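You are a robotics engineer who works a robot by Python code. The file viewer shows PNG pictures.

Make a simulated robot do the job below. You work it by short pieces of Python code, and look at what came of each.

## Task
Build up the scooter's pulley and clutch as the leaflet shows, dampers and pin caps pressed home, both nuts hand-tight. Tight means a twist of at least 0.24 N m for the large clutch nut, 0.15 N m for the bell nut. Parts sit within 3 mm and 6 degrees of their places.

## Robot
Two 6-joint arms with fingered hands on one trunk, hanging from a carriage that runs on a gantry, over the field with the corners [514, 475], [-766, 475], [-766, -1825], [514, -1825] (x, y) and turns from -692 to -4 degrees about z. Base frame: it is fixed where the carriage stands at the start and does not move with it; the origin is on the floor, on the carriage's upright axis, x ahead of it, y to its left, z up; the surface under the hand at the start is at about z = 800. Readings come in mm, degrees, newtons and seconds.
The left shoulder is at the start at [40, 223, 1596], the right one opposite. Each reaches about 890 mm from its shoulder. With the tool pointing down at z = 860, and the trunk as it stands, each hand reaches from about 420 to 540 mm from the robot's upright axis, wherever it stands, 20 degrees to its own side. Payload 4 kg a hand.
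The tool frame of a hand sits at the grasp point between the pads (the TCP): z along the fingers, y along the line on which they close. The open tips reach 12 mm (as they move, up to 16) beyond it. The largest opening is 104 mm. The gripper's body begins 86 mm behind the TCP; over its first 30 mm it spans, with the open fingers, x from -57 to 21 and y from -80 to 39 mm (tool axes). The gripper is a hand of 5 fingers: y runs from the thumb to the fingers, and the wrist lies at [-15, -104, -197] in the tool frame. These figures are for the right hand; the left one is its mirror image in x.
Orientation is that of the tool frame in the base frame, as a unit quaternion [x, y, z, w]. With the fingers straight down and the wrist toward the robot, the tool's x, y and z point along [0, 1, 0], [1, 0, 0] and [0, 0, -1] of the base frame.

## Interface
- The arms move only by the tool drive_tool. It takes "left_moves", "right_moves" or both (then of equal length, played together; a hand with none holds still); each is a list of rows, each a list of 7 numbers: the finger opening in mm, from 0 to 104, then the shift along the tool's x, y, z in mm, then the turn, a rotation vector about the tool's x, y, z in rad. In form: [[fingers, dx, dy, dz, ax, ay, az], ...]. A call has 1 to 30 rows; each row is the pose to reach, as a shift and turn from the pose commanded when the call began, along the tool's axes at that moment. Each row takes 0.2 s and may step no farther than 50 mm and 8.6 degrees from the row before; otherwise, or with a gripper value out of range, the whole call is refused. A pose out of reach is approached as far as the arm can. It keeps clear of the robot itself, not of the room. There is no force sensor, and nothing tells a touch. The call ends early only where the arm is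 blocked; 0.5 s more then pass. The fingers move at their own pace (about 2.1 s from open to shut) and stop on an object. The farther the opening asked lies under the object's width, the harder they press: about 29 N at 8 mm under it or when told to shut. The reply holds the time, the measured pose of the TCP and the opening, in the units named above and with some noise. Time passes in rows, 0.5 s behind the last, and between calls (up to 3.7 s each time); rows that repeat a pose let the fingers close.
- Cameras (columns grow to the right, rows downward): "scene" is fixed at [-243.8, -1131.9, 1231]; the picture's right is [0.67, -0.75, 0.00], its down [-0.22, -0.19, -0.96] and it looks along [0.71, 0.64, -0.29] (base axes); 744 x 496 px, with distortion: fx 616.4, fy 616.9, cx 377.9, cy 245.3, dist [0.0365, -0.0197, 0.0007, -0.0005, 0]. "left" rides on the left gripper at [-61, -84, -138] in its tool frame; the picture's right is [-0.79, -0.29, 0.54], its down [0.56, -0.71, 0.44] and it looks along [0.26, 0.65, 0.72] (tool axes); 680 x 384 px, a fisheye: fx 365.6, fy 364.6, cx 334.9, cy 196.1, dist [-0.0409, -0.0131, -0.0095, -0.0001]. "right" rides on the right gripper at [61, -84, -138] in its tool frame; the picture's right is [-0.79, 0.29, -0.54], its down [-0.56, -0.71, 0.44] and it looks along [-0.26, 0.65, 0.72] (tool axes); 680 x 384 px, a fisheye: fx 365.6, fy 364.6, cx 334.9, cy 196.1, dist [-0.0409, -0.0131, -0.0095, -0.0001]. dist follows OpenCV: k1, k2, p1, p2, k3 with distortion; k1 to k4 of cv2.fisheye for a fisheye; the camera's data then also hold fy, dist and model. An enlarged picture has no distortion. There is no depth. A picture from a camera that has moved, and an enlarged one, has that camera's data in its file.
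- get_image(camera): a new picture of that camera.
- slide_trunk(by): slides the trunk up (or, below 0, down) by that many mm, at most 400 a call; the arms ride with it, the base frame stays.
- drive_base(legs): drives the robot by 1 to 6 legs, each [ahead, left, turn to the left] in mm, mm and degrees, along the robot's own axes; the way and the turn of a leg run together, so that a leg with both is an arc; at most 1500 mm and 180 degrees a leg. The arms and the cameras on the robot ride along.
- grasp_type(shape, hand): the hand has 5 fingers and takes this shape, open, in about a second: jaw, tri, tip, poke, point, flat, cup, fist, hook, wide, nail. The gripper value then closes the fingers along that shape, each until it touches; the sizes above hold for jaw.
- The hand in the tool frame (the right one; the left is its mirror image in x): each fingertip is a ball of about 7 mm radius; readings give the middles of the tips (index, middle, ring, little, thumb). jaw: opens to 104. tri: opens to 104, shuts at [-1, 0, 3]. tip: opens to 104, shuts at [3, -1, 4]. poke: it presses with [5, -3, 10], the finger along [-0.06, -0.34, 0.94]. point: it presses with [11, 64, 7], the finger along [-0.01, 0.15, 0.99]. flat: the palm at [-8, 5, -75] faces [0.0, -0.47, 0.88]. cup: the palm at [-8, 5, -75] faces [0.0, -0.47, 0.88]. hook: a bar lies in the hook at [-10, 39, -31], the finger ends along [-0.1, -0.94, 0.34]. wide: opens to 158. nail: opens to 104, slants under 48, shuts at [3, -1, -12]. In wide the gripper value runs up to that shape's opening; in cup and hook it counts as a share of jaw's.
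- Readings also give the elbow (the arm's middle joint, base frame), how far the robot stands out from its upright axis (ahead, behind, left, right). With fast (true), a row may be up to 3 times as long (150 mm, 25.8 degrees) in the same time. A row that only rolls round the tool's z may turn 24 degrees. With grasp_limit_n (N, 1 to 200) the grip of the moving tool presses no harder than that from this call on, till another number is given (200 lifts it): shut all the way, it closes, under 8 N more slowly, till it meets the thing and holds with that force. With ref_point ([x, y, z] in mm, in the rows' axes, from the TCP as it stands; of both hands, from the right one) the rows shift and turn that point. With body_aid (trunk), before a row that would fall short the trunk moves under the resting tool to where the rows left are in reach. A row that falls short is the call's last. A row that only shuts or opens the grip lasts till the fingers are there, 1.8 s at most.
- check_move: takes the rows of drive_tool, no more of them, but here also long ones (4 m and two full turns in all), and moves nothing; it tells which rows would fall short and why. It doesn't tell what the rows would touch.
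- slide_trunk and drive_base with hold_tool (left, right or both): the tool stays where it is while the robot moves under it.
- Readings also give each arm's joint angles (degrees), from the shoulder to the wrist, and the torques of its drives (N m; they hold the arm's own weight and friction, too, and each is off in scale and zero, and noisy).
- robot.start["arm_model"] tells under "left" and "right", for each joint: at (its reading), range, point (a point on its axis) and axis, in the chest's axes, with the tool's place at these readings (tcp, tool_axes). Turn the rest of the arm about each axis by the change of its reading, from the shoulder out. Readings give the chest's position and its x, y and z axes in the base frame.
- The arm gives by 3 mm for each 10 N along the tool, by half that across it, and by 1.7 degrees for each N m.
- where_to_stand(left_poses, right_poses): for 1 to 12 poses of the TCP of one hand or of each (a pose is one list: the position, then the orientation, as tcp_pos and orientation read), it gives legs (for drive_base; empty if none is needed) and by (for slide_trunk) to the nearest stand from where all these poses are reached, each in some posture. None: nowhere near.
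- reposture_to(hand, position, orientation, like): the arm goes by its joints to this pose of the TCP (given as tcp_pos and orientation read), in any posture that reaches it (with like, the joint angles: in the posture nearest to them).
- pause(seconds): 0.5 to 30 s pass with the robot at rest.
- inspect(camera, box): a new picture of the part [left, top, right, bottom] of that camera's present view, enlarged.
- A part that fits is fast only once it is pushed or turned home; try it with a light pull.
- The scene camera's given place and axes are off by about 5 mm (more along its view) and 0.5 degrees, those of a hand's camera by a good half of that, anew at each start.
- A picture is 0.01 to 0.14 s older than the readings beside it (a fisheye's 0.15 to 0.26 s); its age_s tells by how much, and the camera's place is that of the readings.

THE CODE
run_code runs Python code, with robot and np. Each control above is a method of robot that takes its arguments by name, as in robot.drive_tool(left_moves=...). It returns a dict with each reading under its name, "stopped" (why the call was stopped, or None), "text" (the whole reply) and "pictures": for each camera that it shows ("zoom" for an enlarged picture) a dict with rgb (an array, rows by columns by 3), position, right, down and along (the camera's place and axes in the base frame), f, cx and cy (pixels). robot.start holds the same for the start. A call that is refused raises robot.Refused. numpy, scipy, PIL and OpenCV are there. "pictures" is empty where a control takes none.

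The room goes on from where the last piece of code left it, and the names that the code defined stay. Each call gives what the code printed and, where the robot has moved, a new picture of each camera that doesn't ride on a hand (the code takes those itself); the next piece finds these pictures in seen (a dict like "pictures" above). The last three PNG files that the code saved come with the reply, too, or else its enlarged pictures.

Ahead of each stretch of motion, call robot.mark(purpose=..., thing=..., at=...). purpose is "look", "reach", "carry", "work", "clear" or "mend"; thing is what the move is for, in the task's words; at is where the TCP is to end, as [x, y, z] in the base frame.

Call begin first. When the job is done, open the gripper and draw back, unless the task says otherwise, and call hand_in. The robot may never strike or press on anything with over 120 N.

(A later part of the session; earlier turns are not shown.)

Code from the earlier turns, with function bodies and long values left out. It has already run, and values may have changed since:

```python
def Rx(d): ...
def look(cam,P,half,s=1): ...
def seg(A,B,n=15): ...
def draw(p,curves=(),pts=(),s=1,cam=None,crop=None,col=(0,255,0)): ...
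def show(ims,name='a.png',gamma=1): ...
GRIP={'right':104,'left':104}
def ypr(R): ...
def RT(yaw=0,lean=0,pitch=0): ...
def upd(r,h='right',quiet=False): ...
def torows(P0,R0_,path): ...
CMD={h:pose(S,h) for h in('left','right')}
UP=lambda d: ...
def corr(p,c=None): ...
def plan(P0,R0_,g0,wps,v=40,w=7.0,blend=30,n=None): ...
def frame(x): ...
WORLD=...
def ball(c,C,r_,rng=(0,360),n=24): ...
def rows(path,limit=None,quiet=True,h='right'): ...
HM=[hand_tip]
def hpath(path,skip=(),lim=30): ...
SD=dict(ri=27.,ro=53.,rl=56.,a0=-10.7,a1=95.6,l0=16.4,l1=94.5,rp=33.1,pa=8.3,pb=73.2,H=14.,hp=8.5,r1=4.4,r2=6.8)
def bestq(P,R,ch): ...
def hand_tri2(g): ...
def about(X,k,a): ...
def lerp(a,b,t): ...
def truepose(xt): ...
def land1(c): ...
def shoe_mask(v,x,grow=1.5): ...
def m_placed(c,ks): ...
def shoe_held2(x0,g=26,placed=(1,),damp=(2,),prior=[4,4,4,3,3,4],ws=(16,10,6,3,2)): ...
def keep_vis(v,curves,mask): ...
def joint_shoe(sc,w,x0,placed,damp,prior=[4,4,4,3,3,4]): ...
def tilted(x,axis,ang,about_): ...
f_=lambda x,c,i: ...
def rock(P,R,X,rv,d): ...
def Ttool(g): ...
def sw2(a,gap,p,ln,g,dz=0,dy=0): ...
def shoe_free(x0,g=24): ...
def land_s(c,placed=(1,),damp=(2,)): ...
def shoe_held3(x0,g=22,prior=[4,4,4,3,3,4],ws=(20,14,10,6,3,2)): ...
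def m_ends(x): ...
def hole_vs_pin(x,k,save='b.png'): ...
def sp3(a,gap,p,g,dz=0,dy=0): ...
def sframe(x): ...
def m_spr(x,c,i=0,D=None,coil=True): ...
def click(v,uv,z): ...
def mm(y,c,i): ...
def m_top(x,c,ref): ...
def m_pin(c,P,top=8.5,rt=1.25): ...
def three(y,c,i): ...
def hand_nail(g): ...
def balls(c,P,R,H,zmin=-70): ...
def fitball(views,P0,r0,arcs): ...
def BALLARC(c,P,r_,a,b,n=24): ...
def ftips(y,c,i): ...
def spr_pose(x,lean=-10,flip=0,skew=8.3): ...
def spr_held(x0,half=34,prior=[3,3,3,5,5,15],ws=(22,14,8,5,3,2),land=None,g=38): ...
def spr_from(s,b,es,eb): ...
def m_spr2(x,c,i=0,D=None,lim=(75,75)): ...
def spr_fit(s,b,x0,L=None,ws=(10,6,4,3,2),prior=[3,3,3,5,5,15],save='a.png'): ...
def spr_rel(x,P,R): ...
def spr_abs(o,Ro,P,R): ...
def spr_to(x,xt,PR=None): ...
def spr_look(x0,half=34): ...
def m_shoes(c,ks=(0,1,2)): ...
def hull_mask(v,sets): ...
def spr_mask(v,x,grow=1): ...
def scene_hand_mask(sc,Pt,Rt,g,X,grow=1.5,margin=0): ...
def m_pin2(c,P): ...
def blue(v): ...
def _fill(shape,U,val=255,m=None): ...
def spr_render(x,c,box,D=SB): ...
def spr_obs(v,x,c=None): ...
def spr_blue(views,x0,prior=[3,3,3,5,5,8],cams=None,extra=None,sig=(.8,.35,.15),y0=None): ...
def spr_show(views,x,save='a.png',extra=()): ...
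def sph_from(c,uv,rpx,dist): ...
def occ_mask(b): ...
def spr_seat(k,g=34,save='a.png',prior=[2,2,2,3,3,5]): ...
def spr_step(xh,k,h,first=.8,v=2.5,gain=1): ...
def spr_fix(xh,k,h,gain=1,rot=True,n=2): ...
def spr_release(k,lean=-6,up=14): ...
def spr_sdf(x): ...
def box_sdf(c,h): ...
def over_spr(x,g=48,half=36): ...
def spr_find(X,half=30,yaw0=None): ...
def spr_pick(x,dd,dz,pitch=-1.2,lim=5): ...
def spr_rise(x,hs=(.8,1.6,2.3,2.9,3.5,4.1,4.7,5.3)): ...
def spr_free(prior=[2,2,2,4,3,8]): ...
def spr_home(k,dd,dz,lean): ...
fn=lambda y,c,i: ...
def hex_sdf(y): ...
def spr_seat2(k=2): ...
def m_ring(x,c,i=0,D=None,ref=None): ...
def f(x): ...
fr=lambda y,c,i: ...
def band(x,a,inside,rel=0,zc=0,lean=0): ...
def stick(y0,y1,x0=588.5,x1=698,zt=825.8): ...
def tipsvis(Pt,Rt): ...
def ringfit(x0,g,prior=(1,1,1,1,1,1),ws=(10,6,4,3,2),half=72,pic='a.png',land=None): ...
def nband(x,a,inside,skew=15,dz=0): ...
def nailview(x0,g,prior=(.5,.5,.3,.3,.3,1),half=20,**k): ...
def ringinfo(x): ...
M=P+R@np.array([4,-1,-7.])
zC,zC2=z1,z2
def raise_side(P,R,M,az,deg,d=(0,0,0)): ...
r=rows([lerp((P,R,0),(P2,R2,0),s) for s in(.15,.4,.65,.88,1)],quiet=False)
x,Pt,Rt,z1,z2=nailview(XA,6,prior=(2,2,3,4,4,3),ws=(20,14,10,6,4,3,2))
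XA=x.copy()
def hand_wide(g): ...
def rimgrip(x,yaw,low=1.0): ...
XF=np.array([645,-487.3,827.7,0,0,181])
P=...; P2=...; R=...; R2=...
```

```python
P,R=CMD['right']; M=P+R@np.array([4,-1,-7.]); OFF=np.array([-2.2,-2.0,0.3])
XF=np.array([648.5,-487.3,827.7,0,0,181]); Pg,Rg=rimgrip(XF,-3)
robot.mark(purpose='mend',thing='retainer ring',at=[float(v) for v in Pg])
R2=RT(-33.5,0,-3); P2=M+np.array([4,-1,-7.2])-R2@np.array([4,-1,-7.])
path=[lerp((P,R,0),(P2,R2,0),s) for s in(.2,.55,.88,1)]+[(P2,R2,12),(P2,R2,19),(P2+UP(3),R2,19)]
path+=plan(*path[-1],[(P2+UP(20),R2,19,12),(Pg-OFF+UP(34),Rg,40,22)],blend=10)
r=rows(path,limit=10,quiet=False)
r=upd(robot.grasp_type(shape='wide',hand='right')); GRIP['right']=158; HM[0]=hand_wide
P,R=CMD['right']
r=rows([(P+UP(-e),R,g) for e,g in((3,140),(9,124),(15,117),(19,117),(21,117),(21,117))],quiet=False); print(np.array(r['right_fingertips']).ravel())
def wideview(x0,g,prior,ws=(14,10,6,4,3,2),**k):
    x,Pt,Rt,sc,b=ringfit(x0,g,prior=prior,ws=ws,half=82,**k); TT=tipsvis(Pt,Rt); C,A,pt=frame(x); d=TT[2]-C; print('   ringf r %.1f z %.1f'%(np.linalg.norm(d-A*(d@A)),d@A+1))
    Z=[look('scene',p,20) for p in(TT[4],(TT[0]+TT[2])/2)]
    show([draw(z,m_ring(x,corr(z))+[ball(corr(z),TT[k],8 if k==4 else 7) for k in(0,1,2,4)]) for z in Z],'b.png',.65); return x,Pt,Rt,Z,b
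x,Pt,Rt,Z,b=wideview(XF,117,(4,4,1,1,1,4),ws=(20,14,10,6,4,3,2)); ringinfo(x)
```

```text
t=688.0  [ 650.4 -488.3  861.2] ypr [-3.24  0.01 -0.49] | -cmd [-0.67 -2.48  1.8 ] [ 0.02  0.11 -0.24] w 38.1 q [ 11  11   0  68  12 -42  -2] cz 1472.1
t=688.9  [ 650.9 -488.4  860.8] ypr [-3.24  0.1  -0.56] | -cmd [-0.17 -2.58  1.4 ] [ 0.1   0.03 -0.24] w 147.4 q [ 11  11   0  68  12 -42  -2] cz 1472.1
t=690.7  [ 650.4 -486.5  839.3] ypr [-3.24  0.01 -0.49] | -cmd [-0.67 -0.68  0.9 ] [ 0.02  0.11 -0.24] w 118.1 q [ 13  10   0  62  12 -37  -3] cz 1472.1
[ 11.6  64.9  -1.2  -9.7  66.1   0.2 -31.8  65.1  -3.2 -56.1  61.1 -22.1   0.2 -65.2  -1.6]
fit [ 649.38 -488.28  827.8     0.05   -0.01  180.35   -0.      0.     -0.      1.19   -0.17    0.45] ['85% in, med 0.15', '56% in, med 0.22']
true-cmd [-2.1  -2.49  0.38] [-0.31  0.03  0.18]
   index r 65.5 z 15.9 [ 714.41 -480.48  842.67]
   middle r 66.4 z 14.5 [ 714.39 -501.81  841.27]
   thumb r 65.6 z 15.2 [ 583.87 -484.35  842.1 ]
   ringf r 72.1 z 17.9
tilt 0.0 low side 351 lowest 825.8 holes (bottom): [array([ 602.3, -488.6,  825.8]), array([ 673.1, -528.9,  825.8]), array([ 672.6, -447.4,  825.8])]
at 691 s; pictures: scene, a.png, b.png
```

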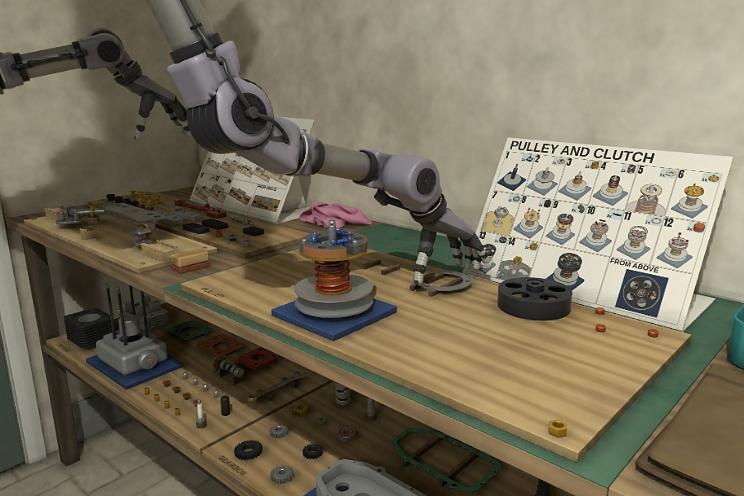

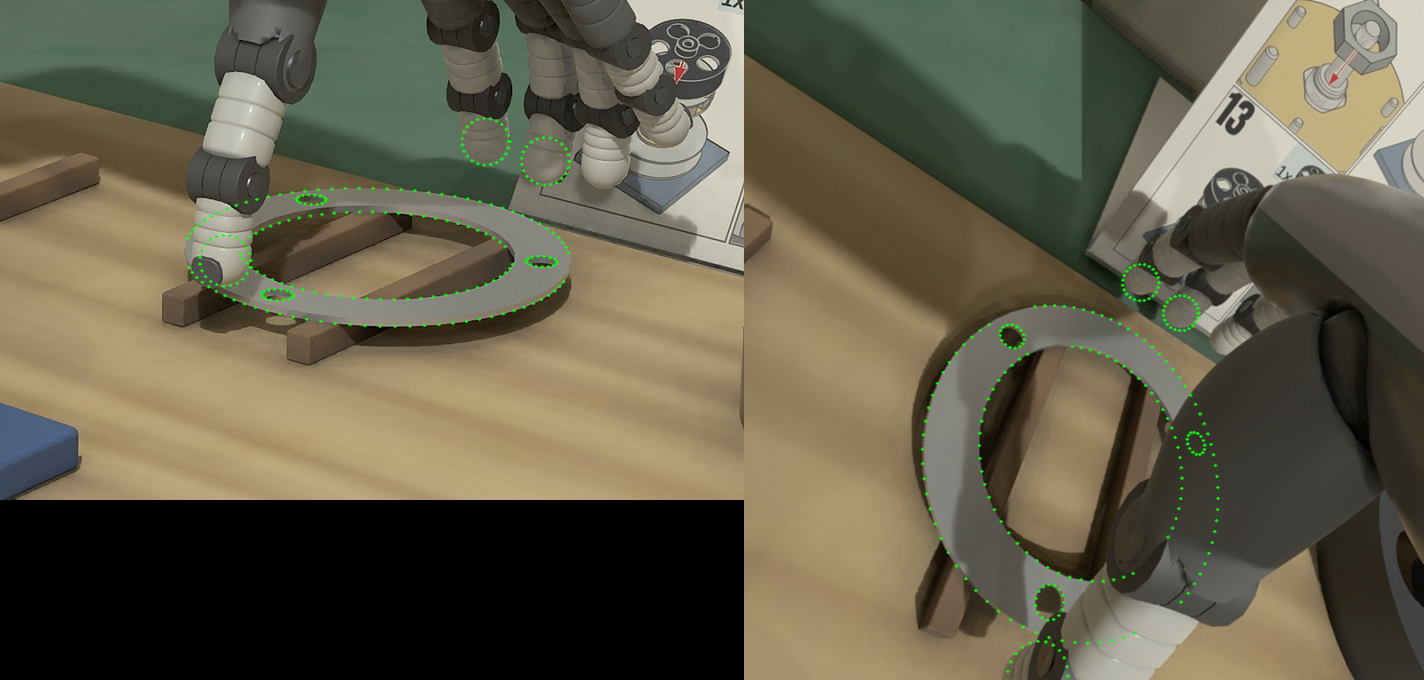

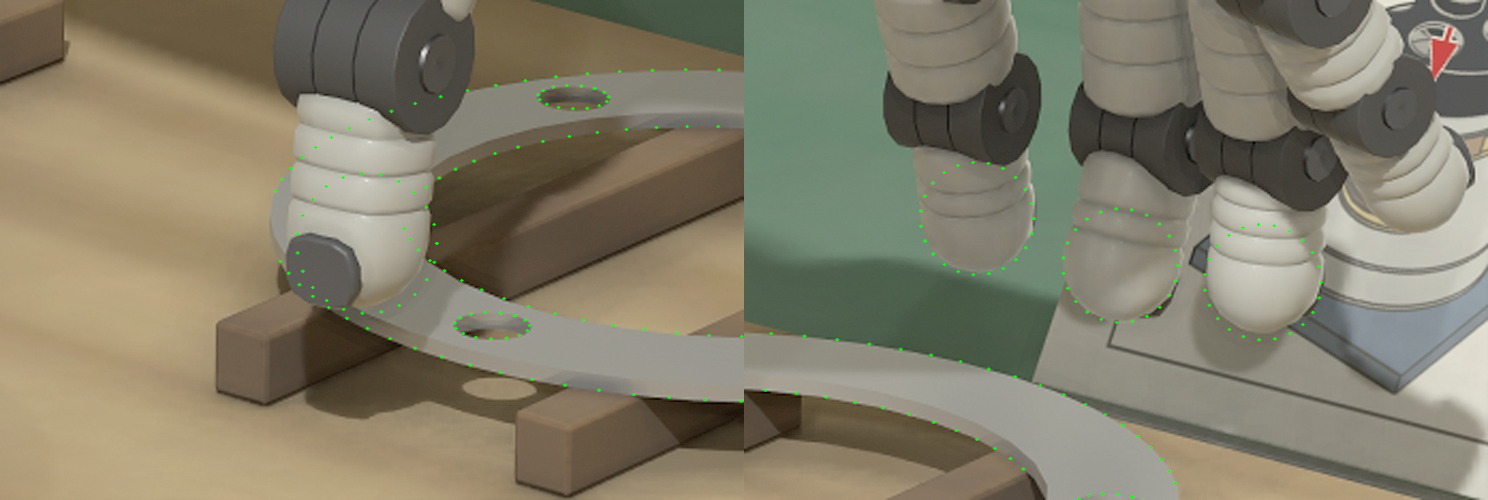

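```python
XF=x.copy(); P,R=CMD['right']; R2=RT(-3,0,-1.5); P2=P+np.array([.3,-.2,-13.5])
r=rows([lerp((P,R,117),(P2,R2,117),s) for s in(.25,.6,.9,1,1)],quiet=False); print(np.array(r['right_fingertips']).ravel())
x,Pt,Rt,Z,b=wideview(XF,117,(.5,.5,.3,.3,.3,1)); ringinfo(x)
```

```text
t=691.9  [ 652.8 -488.6  826.3] ypr [-3.24 -0.28 -1.63] | -cmd [ 1.43 -2.58  1.4 ] [-0.28 -0.11 -0.24] w 117.4 q [ 14  10   0  57  13 -33  -4] cz 1472.1
[ 12.4  64.2  -1.1  -9.7  66.1   0.2 -31.8  65.1  -3.2 -56.1  61.1 -22.1   0.2 -65.2  -1.6]
fit [ 649.35 -488.4   827.73    0.03   -0.02  180.36   -0.      0.     -0.      1.58   -0.24    1.  ] ['78% in, med 0.13', '55% in, med 0.23']
true-cmd [-1.9  -3.54  1.38] [-0.22 -0.34  0.04]
   index r 65.3 z 4.4 [ 714.16 -480.75  831.14]
   middle r 67.1 z 3.3 [ 714.85 -502.93  830.02]
   thumb r 65.1 z 1.7 [ 584.31 -485.67  828.42]
   ringf r 73.0 z 6.8
tilt 0.0 low side 323 lowest 825.7 holes (bottom): [array([ 602.3, -488.7,  825.8]), array([ 673.1, -529. ,  825.7]), array([ 672.6, -447.5,  825.7])]
at 692 s; pictures: scene, a.png, b.png
```

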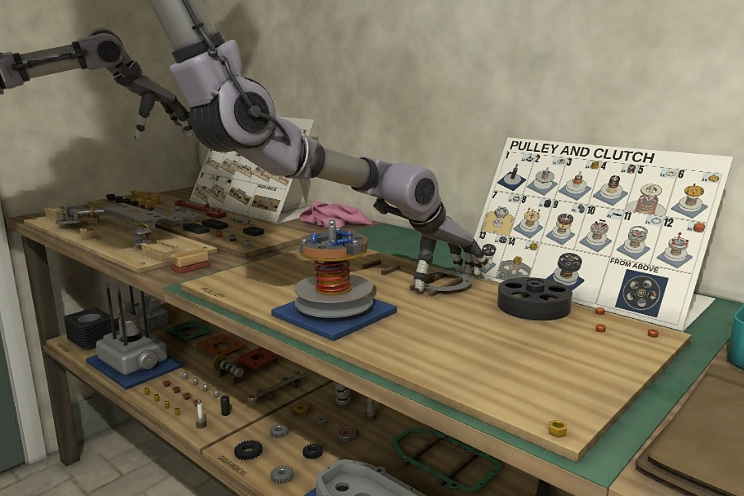

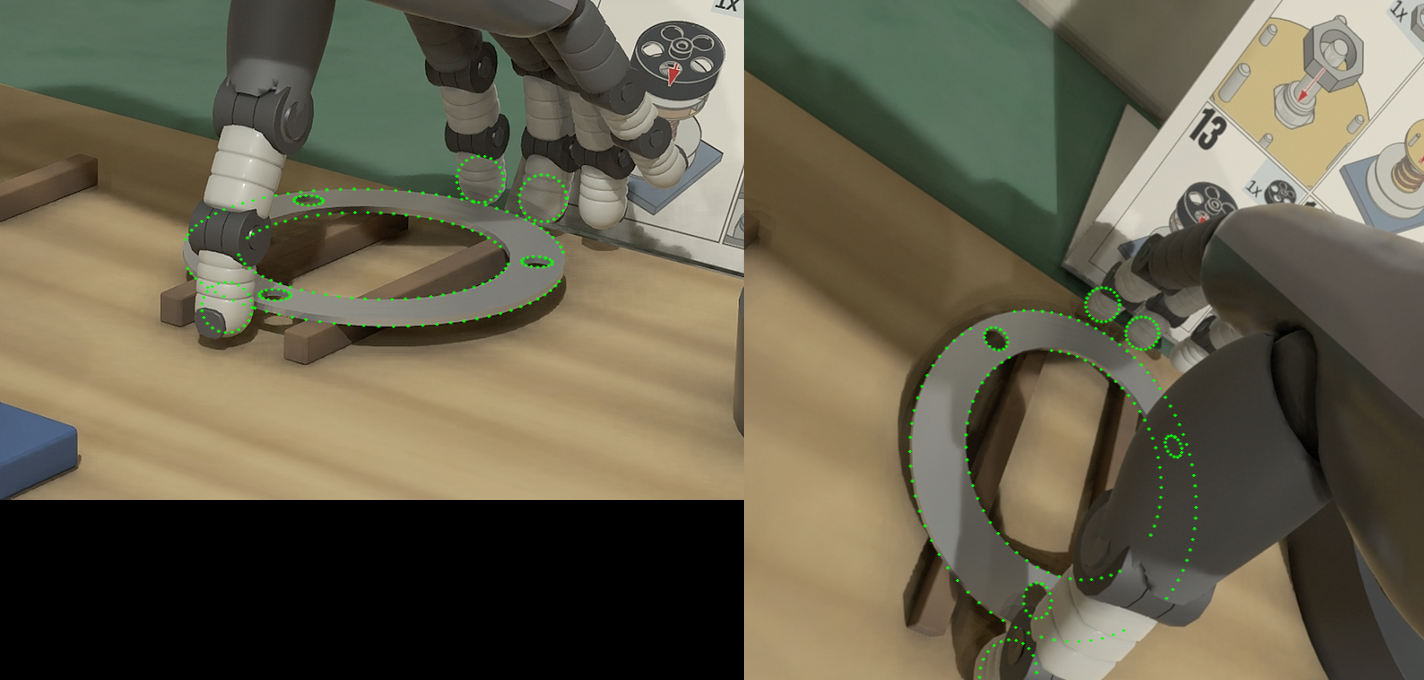

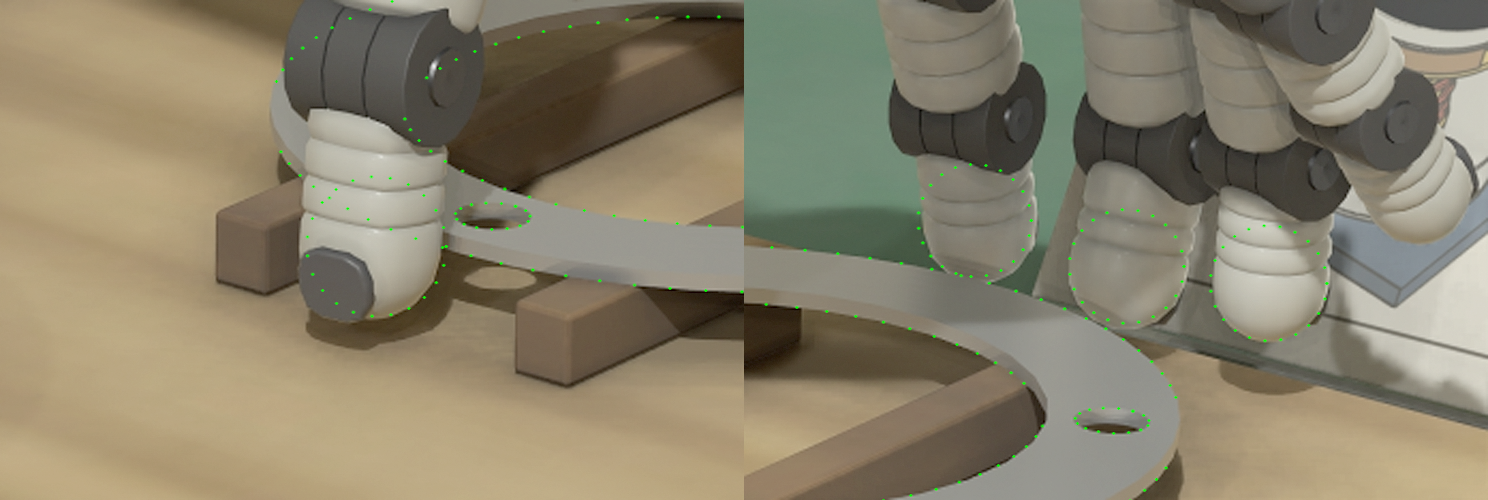

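```python
P,R=CMD['right']; P2=P+UP(-.5)
r=rows([(P2,R,111),(P2,R,104),(P2,R,104)],limit=20,quiet=False); print(np.array(r['right_fingertips']).ravel(),r['right_joint torques'])
x,Pt,Rt,Z,b=wideview(XF,105,(2,2,1,1,1,2)); ringinfo(x)
```

```text
t=693.4  [ 655.2 -489.1  827.8] ypr [-3.24 -0.18 -2.35] | -cmd [ 3.83 -3.08  3.4 ] [-0.22 -0.84 -0.24] w 95.0 q [ 13  10   0  58  13 -33  -4] cz 1472.2
[ 10.9  55.7   4.8 -11.1  61.3   2.3 -30.7  57.2  -0.2 -54.6  53.7 -18.5  -0.8 -48.5   4. ] [9.36, 3.73, -0.27, 4.19, -0.46, -0.17, -0.15]
fit [ 649.83 -489.42  827.37   -0.15   -0.58  183.32    0.      0.01   -0.      0.91   -0.99   -1.02] ['25% in, med 0.85', '12% in, med 1.07']
true-cmd [ 2.79 -3.27  7.35] [-0.15 -0.21 -1.35]
   index r 61.1 z 5.3 [ 710.44 -481.49  831.89]
   middle r 66.4 z 8.3 [ 714.69 -503.75  834.74]
   thumb r 44.0 z 1.3 [ 605.85 -487.44  827.54]
   ringf r 68.4 z 10.9
tilt 0.6 low side 255 lowest 824.8 holes (bottom): [array([ 602.9, -492.1,  825.2]), array([ 675.7, -528.7,  825. ]), array([ 671. , -447.4,  825.9])]
at 693 s; pictures: scene, a.png, b.png
```

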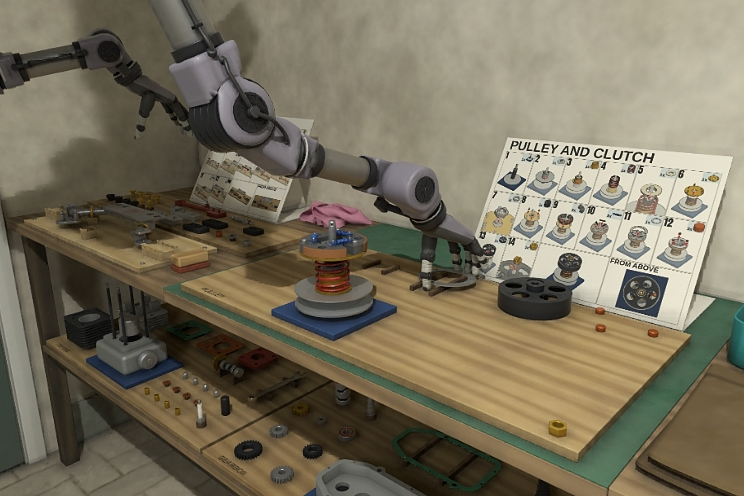

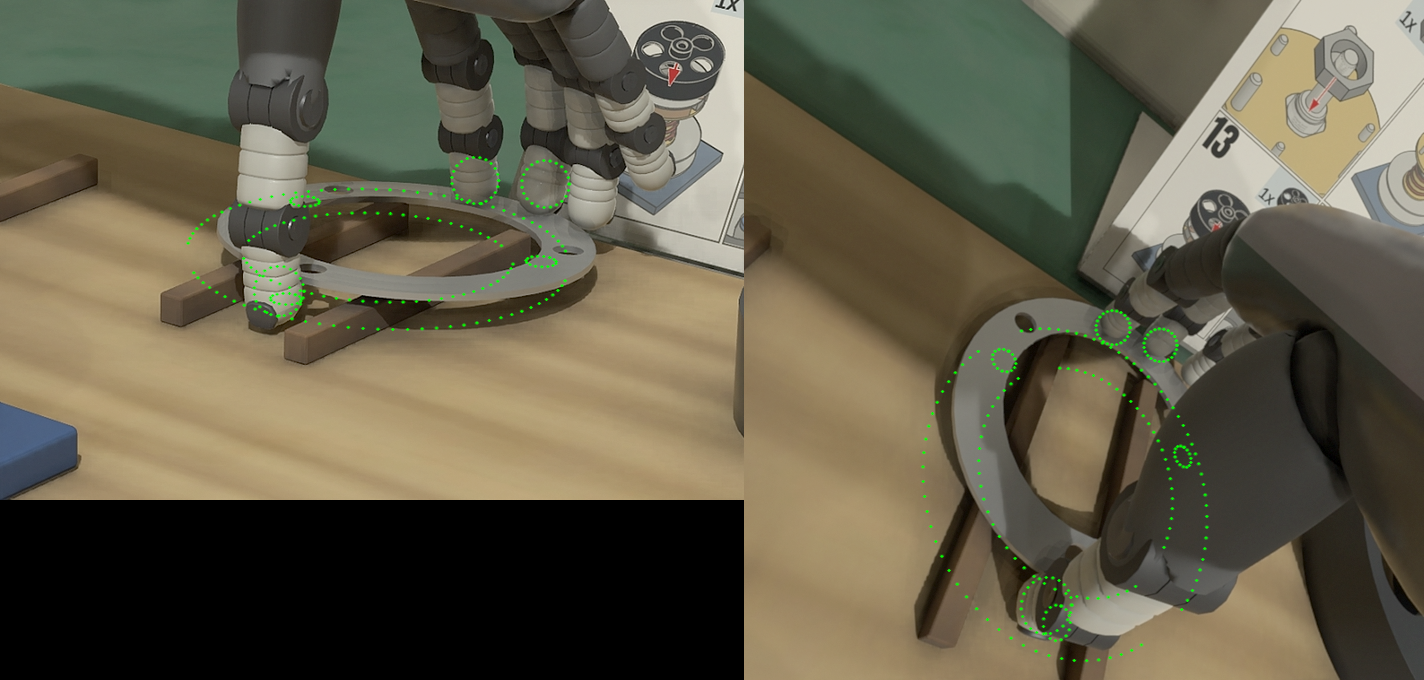

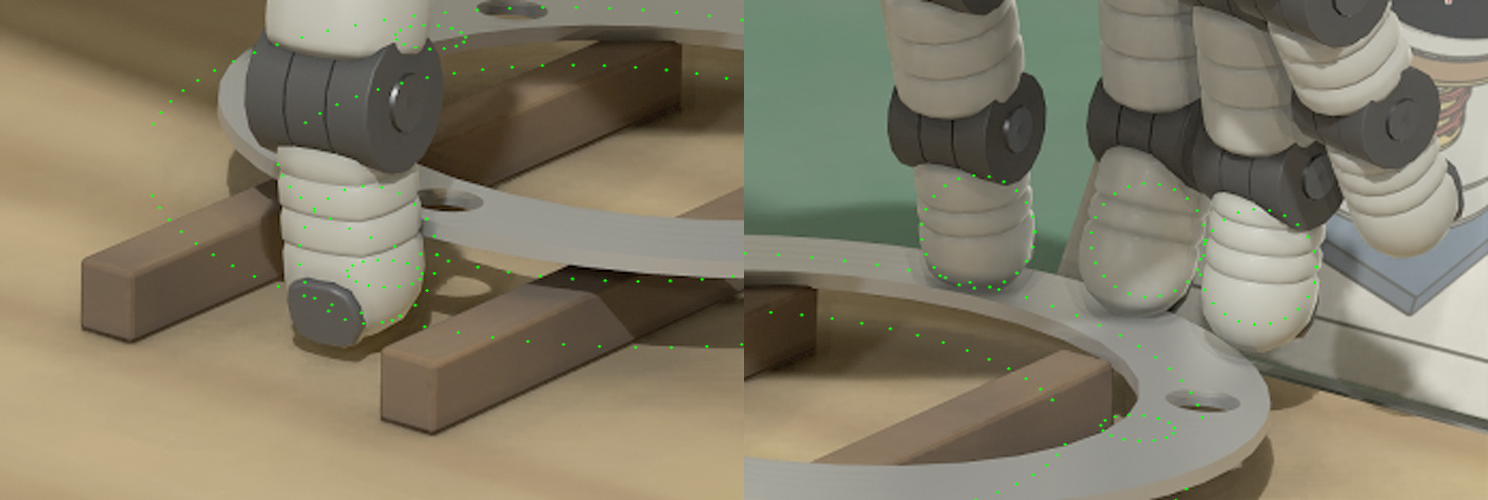

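```python
OFF=np.array([0,-3.5,3])
x,Pt,Rt,Z,b=wideview([663,-487,828,5,1,180.5],95,(4,4,3,4,4,4),ws=(24,16,10,6,4,3,2)); ringinfo(x)
```

```text
fit [ 663.57 -489.59  829.16    3.57   -0.15  180.92   -0.      0.     -0.     -0.03    0.24    0.72] ['70% in, med 0.15', '48% in, med 0.29']
true-cmd [ 1.43 -3.84  4.22] [-0.13 -0.32 -0.73]
   index r 46.1 z 2.8 [ 709.07 -482.04  828.13]
   middle r 51.7 z 5.9 [ 713.36 -504.29  830.97]
   thumb r 58.8 z -6.9 [ 604.43 -488.02  824.94]
   ringf r 55.8 z 8.1
tilt 3.6 low side 358 lowest 823.8 holes (bottom): [array([ 616.5, -490.3,  830.1]), array([ 687.6, -529.9,  825.6]), array([ 686.3, -448.5,  825.8])]
at 693 s; pictures: a.png, b.png
```

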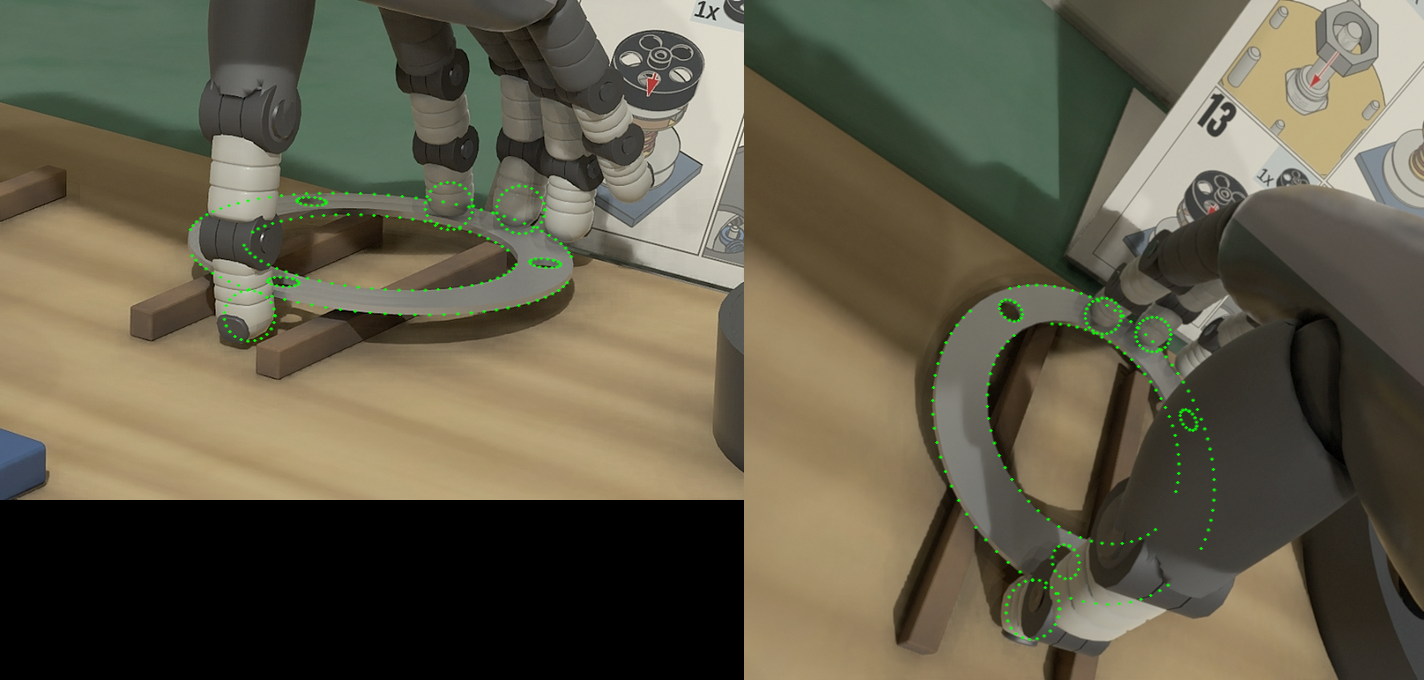

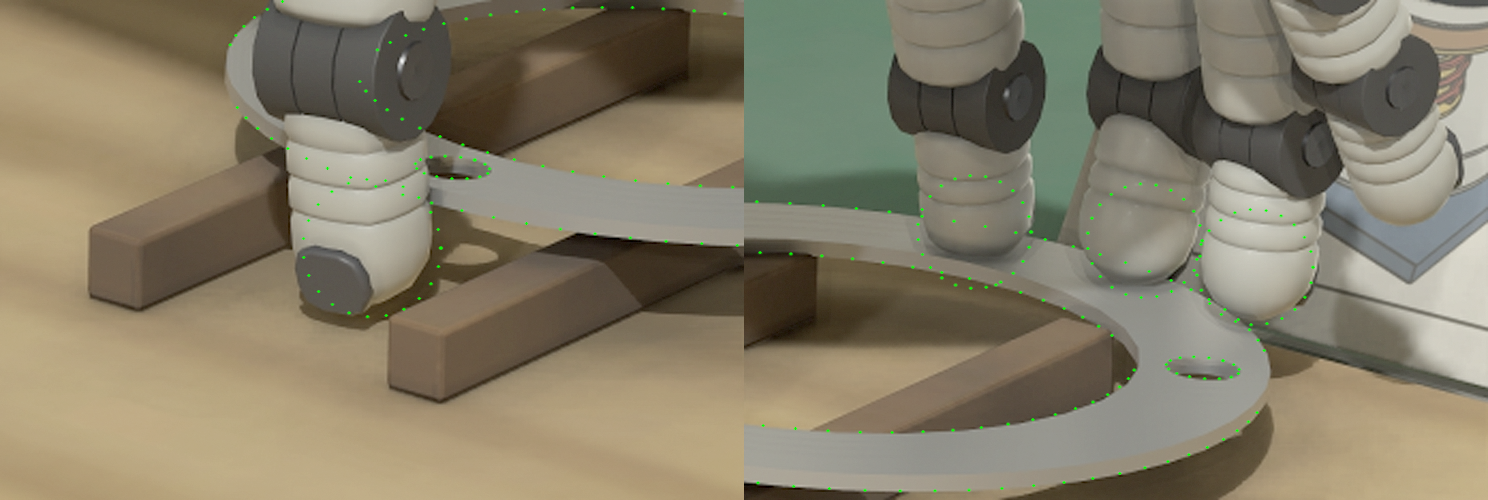

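```python
P,R=CMD['right']; OFF=np.array([-2.0,-3.0,1.0])
Pn=np.array([666.5,-486.8,P[2]+9])
r=rows([(P+np.array([-2,0,2.]),R,112),(P+np.array([-2,0,6.]),R,122),(P+np.array([4,-.3,9.]),R,124),(Pn,R,124),(Pn,R,124)],limit=4,quiet=False); print(np.array(r['right_fingertips']).ravel(),r['right_joint torques'])
x,Pt,Rt,Z,b=wideview([663.5,-489.5,827.7,0,0,180.9],124,(4,4,2,3,3,4),ws=(24,16,10,6,4,3,2)); ringinfo(x)
```

```text
t=694.9  [ 667.2 -486.8  833.4] ypr [-3.16 -0.2  -1.55] | -cmd [ 0.7  0.  -0. ] [-0.2  -0.04 -0.16] w 127.2 q [ 16  10   0  56  12 -34  -4] cz 1472.1
[ 12.3  69.7  -3.   -9.2  75.1  -5.9 -32.   70.1  -6.2 -57.   65.3 -26.1  -0.7 -69.2  -3.4] [13.84, 4.63, -0.08, 7.31, -0.94, 0.81, -0.1]
fit [ 667.92 -491.41  826.92    5.36   -6.69  179.55   -0.      0.     -0.      1.28    0.99    0.76] ['64% in, med 0.20', '56% in, med 0.18']
true-cmd [-2.32 -2.85  0.96] [-0.47 -0.31  0.2 ]
   index r 66.0 z 20.0 [ 734.36 -481.55  841.07]
   middle r 69.1 z 26.0 [ 738.39 -503.32  844.21]
   thumb r 73.9 z 5.0 [ 594.96 -486.13  838.4 ]
   ringf r 69.7 z 28.3
tilt 8.5 low side 309 lowest 816.8 holes (bottom): [array([ 620.9, -491.3,  829.3]), array([ 690.8, -531.6,  818.1]), array([ 691.5, -450.6,  827.5])]
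at 695 s; pictures: scene, a.png, b.png
```

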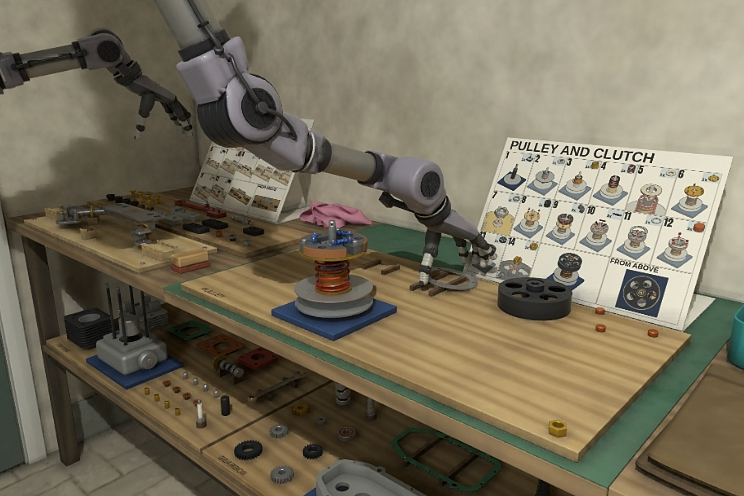

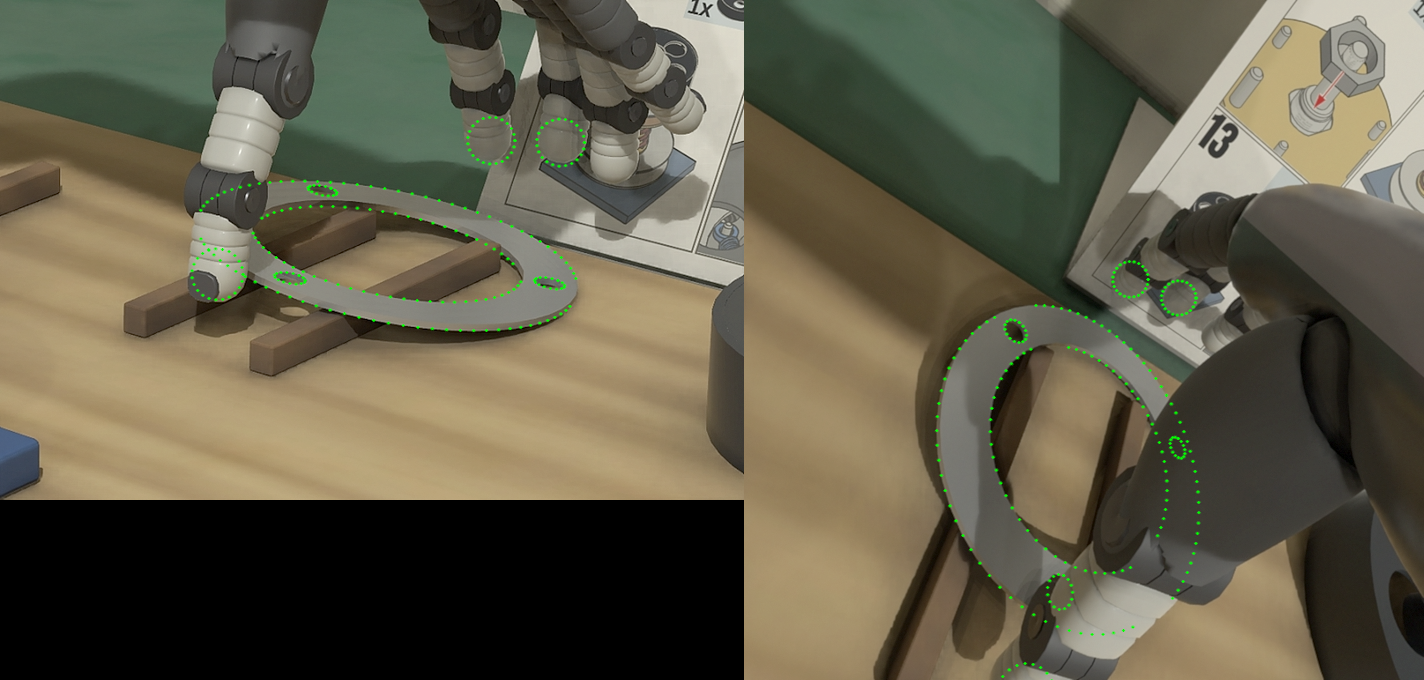

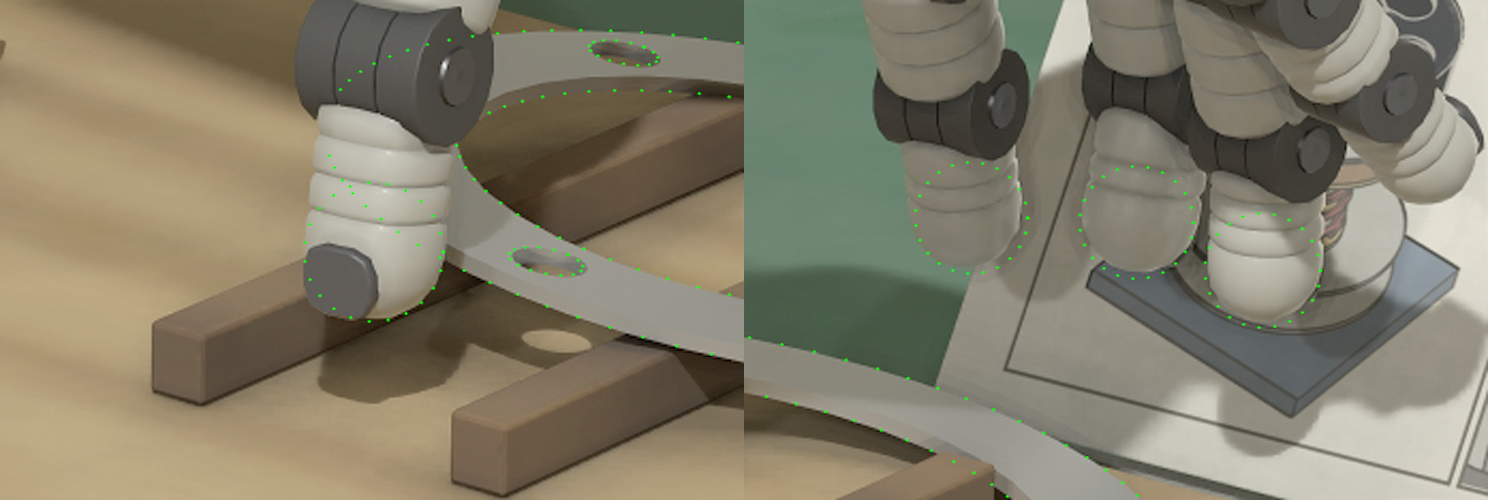

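```python
XR=x.copy(); OFF=np.array([-2.3,-2.5,0.8])
def rimgrip2(x,az,low=1.0,pitch=-1.05):
    C,A,pt=frame(x); y=pt(1,az-x[5])-C; R=np.c_[np.cross(y,-A),y,-A]@Rx(-pitch if False else 0)
    y_,l_,p_=ypr(R); R=RT(y_,l_,p_+pitch); return C-A*(1+low)-R@np.array([.5,-.4,0.]),R
for az in(33,36,39,42):
    Pg,Rg=rimgrip2(XR,az,1.1); H=hand_wide(107); X=H[:,:3]@Rg.T+Pg
    print(az,Pg,ypr(Rg),X[[0,16,32,64],2],hpath([(Pg,Rg,g) for g in(105,116)],skip=('ring',),lim=6),bestq(Pg,Rg,(120.2,-118.7,1472))[0])
Pg,Rg=rimgrip2(XR,39,1.1); P,R=CMD['right']
wps=[(P+np.array([2,0,13.]),lerp((P,R,0),(Pg,Rg,0),.1)[1],124,9),(Pg-OFF+UP(20),lerp((P,R,0),(Pg,Rg,0),.95)[1],118),(Pg-OFF+UP(12),Rg,115,7)]
path=plan(P,R,124,wps,blend=6); C,A,pt=frame(XR)
def ringsdf(X,x=None):
    C,A,pt=frame(XR if x is None else x); d=X-C; z=d@A+1; r_=np.linalg.norm(d-np.outer(d@A,A),axis=1); q=np.c_[abs(r_-47)-7.8,abs(z)-1]; return np.linalg.norm(np.maximum(q,0),axis=1)+np.minimum(q.max(1),0)
WORLD['ring']=ringsdf; print(len(path),hpath([(a+OFF,b_,g) for a,b_,g in path]))
```

```text
33 [ 668.33 -491.36  824.77] [33.37  8.48 -0.25] [826.26 822.73 822.95 825.25] {'board': -1.8} -99
36 [ 668.34 -491.33  824.78] [36.34  8.51 -0.7 ] [826.74 823.2  823.41 824.78] {'board': -1.3} -99
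39 [ 668.35 -491.3   824.78] [39.3   8.51 -1.14] [827.21 823.67 823.88 824.31] {'board': -0.8} -99
42 [ 668.35 -491.26  824.78] [42.27  8.5  -1.58] [827.68 824.15 824.36 823.84] {'board': -0.5} -99
10 {'board': 14.1, 'mat': 27.2, 'stick1': 17.6, 'stick2': 13.9, 'ring': 7.5}
at 695 s; pictures: none, as the robot has not moved
```

```python
XS=np.array([417.3,-434.8,955.5,0,0,154.3]); Ps,Rs=rimgrip(XS,13.7)
for b_ in[(120,-119,1472),(120,-119,1440),(140,-150,1472),(150,-170,1472),(130,-190,1472),(120,-160,1450)]:
    print(b_,bestq(Pg,Rg,b_)[0],bestq(Ps,Rs,b_)[0])
print(robot.check_move(right_moves=torows(*CMD['right'],path+[(Pg-OFF,Rg,115)]))['text'][:500])
```

```text
(120, -119, 1472) -99 19
(120, -119, 1440) -99 14
(140, -150, 1472) 6 16
(150, -170, 1472) 27 15
(130, -190, 1472) 18 16
(120, -160, 1450) 17 13
right hand would fall short: row 8, 9, 10, 11 (row 8: the arm is stretched; short by 6.0 mm and 4.0 degrees; the last pose is in reach with the trunk moved by -150.0 mm; with body_aid the robot looks for a place from which the rows are in reach)
right fingertips at the last pose, as now bent (base frame): [[717.0, -438.0, 830.0], [735.0, -452.0, 830.0], [746.0, -471.0, 826.0], [760.0, -495.0, 843.0], [618.0, -534.0, 827.0]]
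at 695 s; pictures: scene
```

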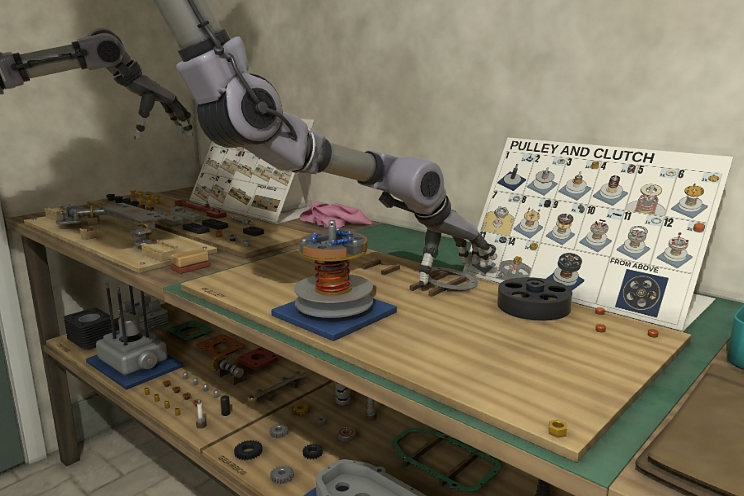

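```python
OFF=np.array([-2.2,-2.7,0.8]); P,R=CMD['right']; C,A,pt=frame(XR); hole=pt(47.04,0); print(hole)
R2=RT(-3,0,-6); g=66; th=np.array([0,-g/2-7.5,.7]); at=lambda X:np.array(X)-R2@th-OFF
h0=np.array([hole[0]-.5,hole[1],0]); 
wps=[(P+np.array([-4,-1,10.]),lerp((P,R,0),(P,R2,0),.3)[1],g,5),(at(h0+UP(848)),R2,g,3.5),(at(h0+UP(832.6)),R2,g,5),(at(h0+[-22,4,832.6]),R2,g,6)]
path=plan(P,R,124,wps,blend=3); path=[(a,b_,g) for a,b_,_ in path]
for a,b_,_ in path: print(np.round(a+OFF+b_@th,1),end=' ')
def hand_jaw(g): return hand_wide(g) if g>96 else np.vstack([hand_tri2(g),[[-30,g/2+7.5,-2,7.1],[-52,g/2+5,-16,7.1]]])
HM[0]=hand_jaw; print(hpath([(a+OFF,b_,g) for a,b_,g in path[-6:]],skip=('ring',)), (R2@np.array([[9,40,1.5],[-10,40,1.5],[-30,40,-2]]).T).T+path[-1][0]+OFF)
```

```text
[ 621.08 -491.54  831.29]
[ 623.  -487.6  834.5] [ 621.2 -488.1  838.5] [ 620.2 -488.8  842.1] [ 620.2 -489.8  844.5] [ 620.5 -490.9  846.6] [ 620.6 -491.5  845.4] [ 620.6 -491.5  840.6] [ 620.6 -491.5  835.8] [ 618.5 -491.2  832.7] [ 612.9 -490.2  832.6] [ 607.2 -489.1  832.6] [ 601.5 -488.1  832.6] [ 598.9 -487.6  832.6] [ 598.6 -487.5  832.6] {'board': 7.2, 'mat': 20.3, 'stick1': 15.4, 'stick2': 4.3} [[ 679.08 -482.75  840.22]
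 [ 678.09 -501.73  840.22]
 [ 676.68 -521.68  843.7 ]]
at 695 s; pictures: none, as the robot has not moved
```

```python
robot.mark(purpose='mend',thing='retainer ring',at=[float(v) for v in path[-1][0]])
path=[(path[0][0]+UP(4),path[0][1],g),(path[1][0]+UP(5),path[1][1],g),(path[2][0]+UP(4),path[2][1],g),(path[3][0]+UP(2),path[3][1],g)]+path[4:8]+[(at(h0+UP(832.6)),R2,g)]+path[8:]
r=rows(path,quiet=False); print(np.array(r['right_fingertips']).ravel(),r['right_joint torques'])
x,Pt,Rt,Z,b=wideview([646,-487.5,827.7,0,0,179.5],g,(5,5,2,3,3,5),ws=(28,20,14,10,6,4,3,2)); ringinfo(x)
```

```text
t=698.4  [ 642.4 -488.1  836.8] ypr [-3.24 -0.15 -6.  ] | -cmd [ 1.47 -1.15  0.07] [-0.15  0.   -0.25] w 67.4 q [  8  10   0  65  12 -30  -3] cz 1472.1
[  9.5  38.4   4.3  -9.9  38.8   4.3 -28.6  41.3  -0.6 -52.4  39.3 -12.1  -0.2 -39.9   3.3] [12.8, 5.32, 0.05, 7.47, -0.84, 0.76, -0.08]
fit [ 645.28 -490.46  830.25    3.98   -2.33  187.5    -0.     -0.     -0.     -0.85    0.33    1.76] ['23% in, med 0.92', '11% in, med 0.96']
true-cmd [-0.35 -0.93 -2.76] [-0.26 -0.06  0.44]
   index r 35.3 z 8.3 [ 679.48 -480.58  835.6 ]
   middle r 34.3 z 9.1 [ 678.78 -499.97  835.65]
   thumb r 44.3 z -3.5 [ 601.03 -485.82  829.01]
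   ringf r 43.6 z 15.0
tilt 4.6 low side 330 lowest 823.9 holes (bottom): [array([ 598.6, -496.6,  831.2]), array([ 673.7, -527.6,  824.8]), array([ 663.1, -446.9,  828.8])]
at 698 s; pictures: scene, a.png, b.png
```

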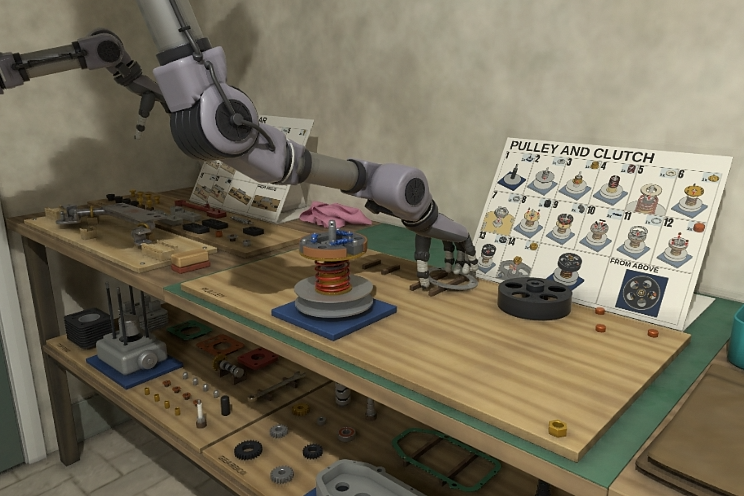

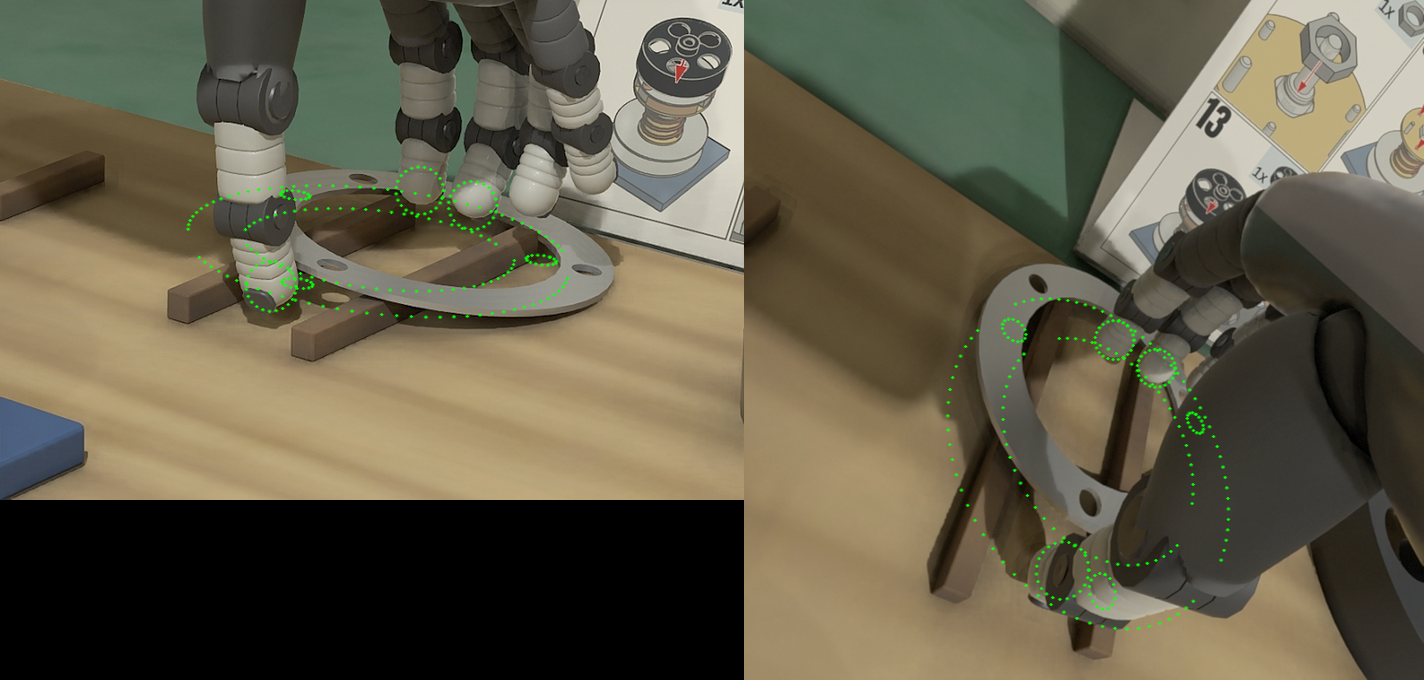

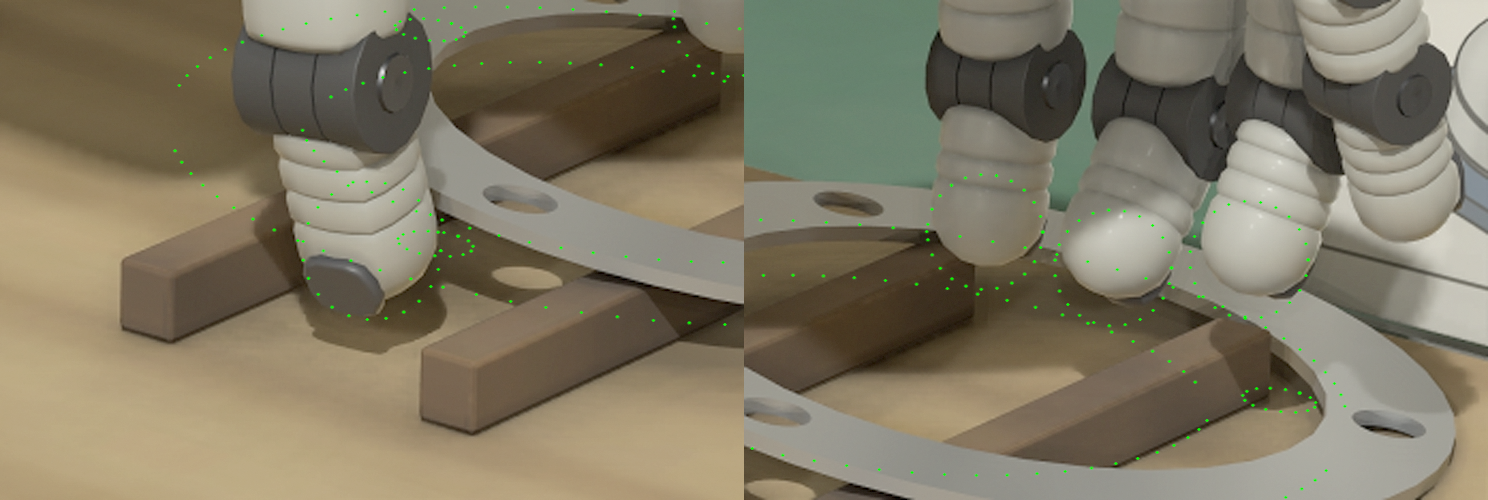

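```python
x,Pt,Rt,Z,b=wideview(XR,66,(4,4,2,3,3,4),ws=(20,14,10,6,4,3,2)); ringinfo(x); XR=x.copy()
s=look('scene',[760,-500,840],70); c=corr(s); show(draw(s,[seg([754,-440,803],[754,-560,803],25),seg([760,-440,803],[760,-560,803],25)]),'c.png',.7)
```

```text
fit [ 669.16 -491.07  826.4     5.37   -6.76  179.67   -0.      0.      0.      0.93    0.08   -0.54] ['73% in, med 0.13', '60% in, med 0.33']
true-cmd [-1.12 -2.16  0.45] [-0.41 -0.21  0.19]
   index r 13.5 z 13.2 [ 678.73 -481.92  838.94]
   middle r 11.5 z 15.5 [ 677.96 -501.31  839.05]
   thumb r 69.2 z -0.3 [ 600.28 -486.96  832.05]
   ringf r 27.8 z 22.9
tilt 8.6 low side 308 lowest 816.3 holes (bottom): [array([ 622.1, -491.1,  828.8]), array([ 692.2, -531.2,  817.5]), array([ 692.6, -450.3,  827. ])]
at 698 s; pictures: a.png, b.png, c.png
```

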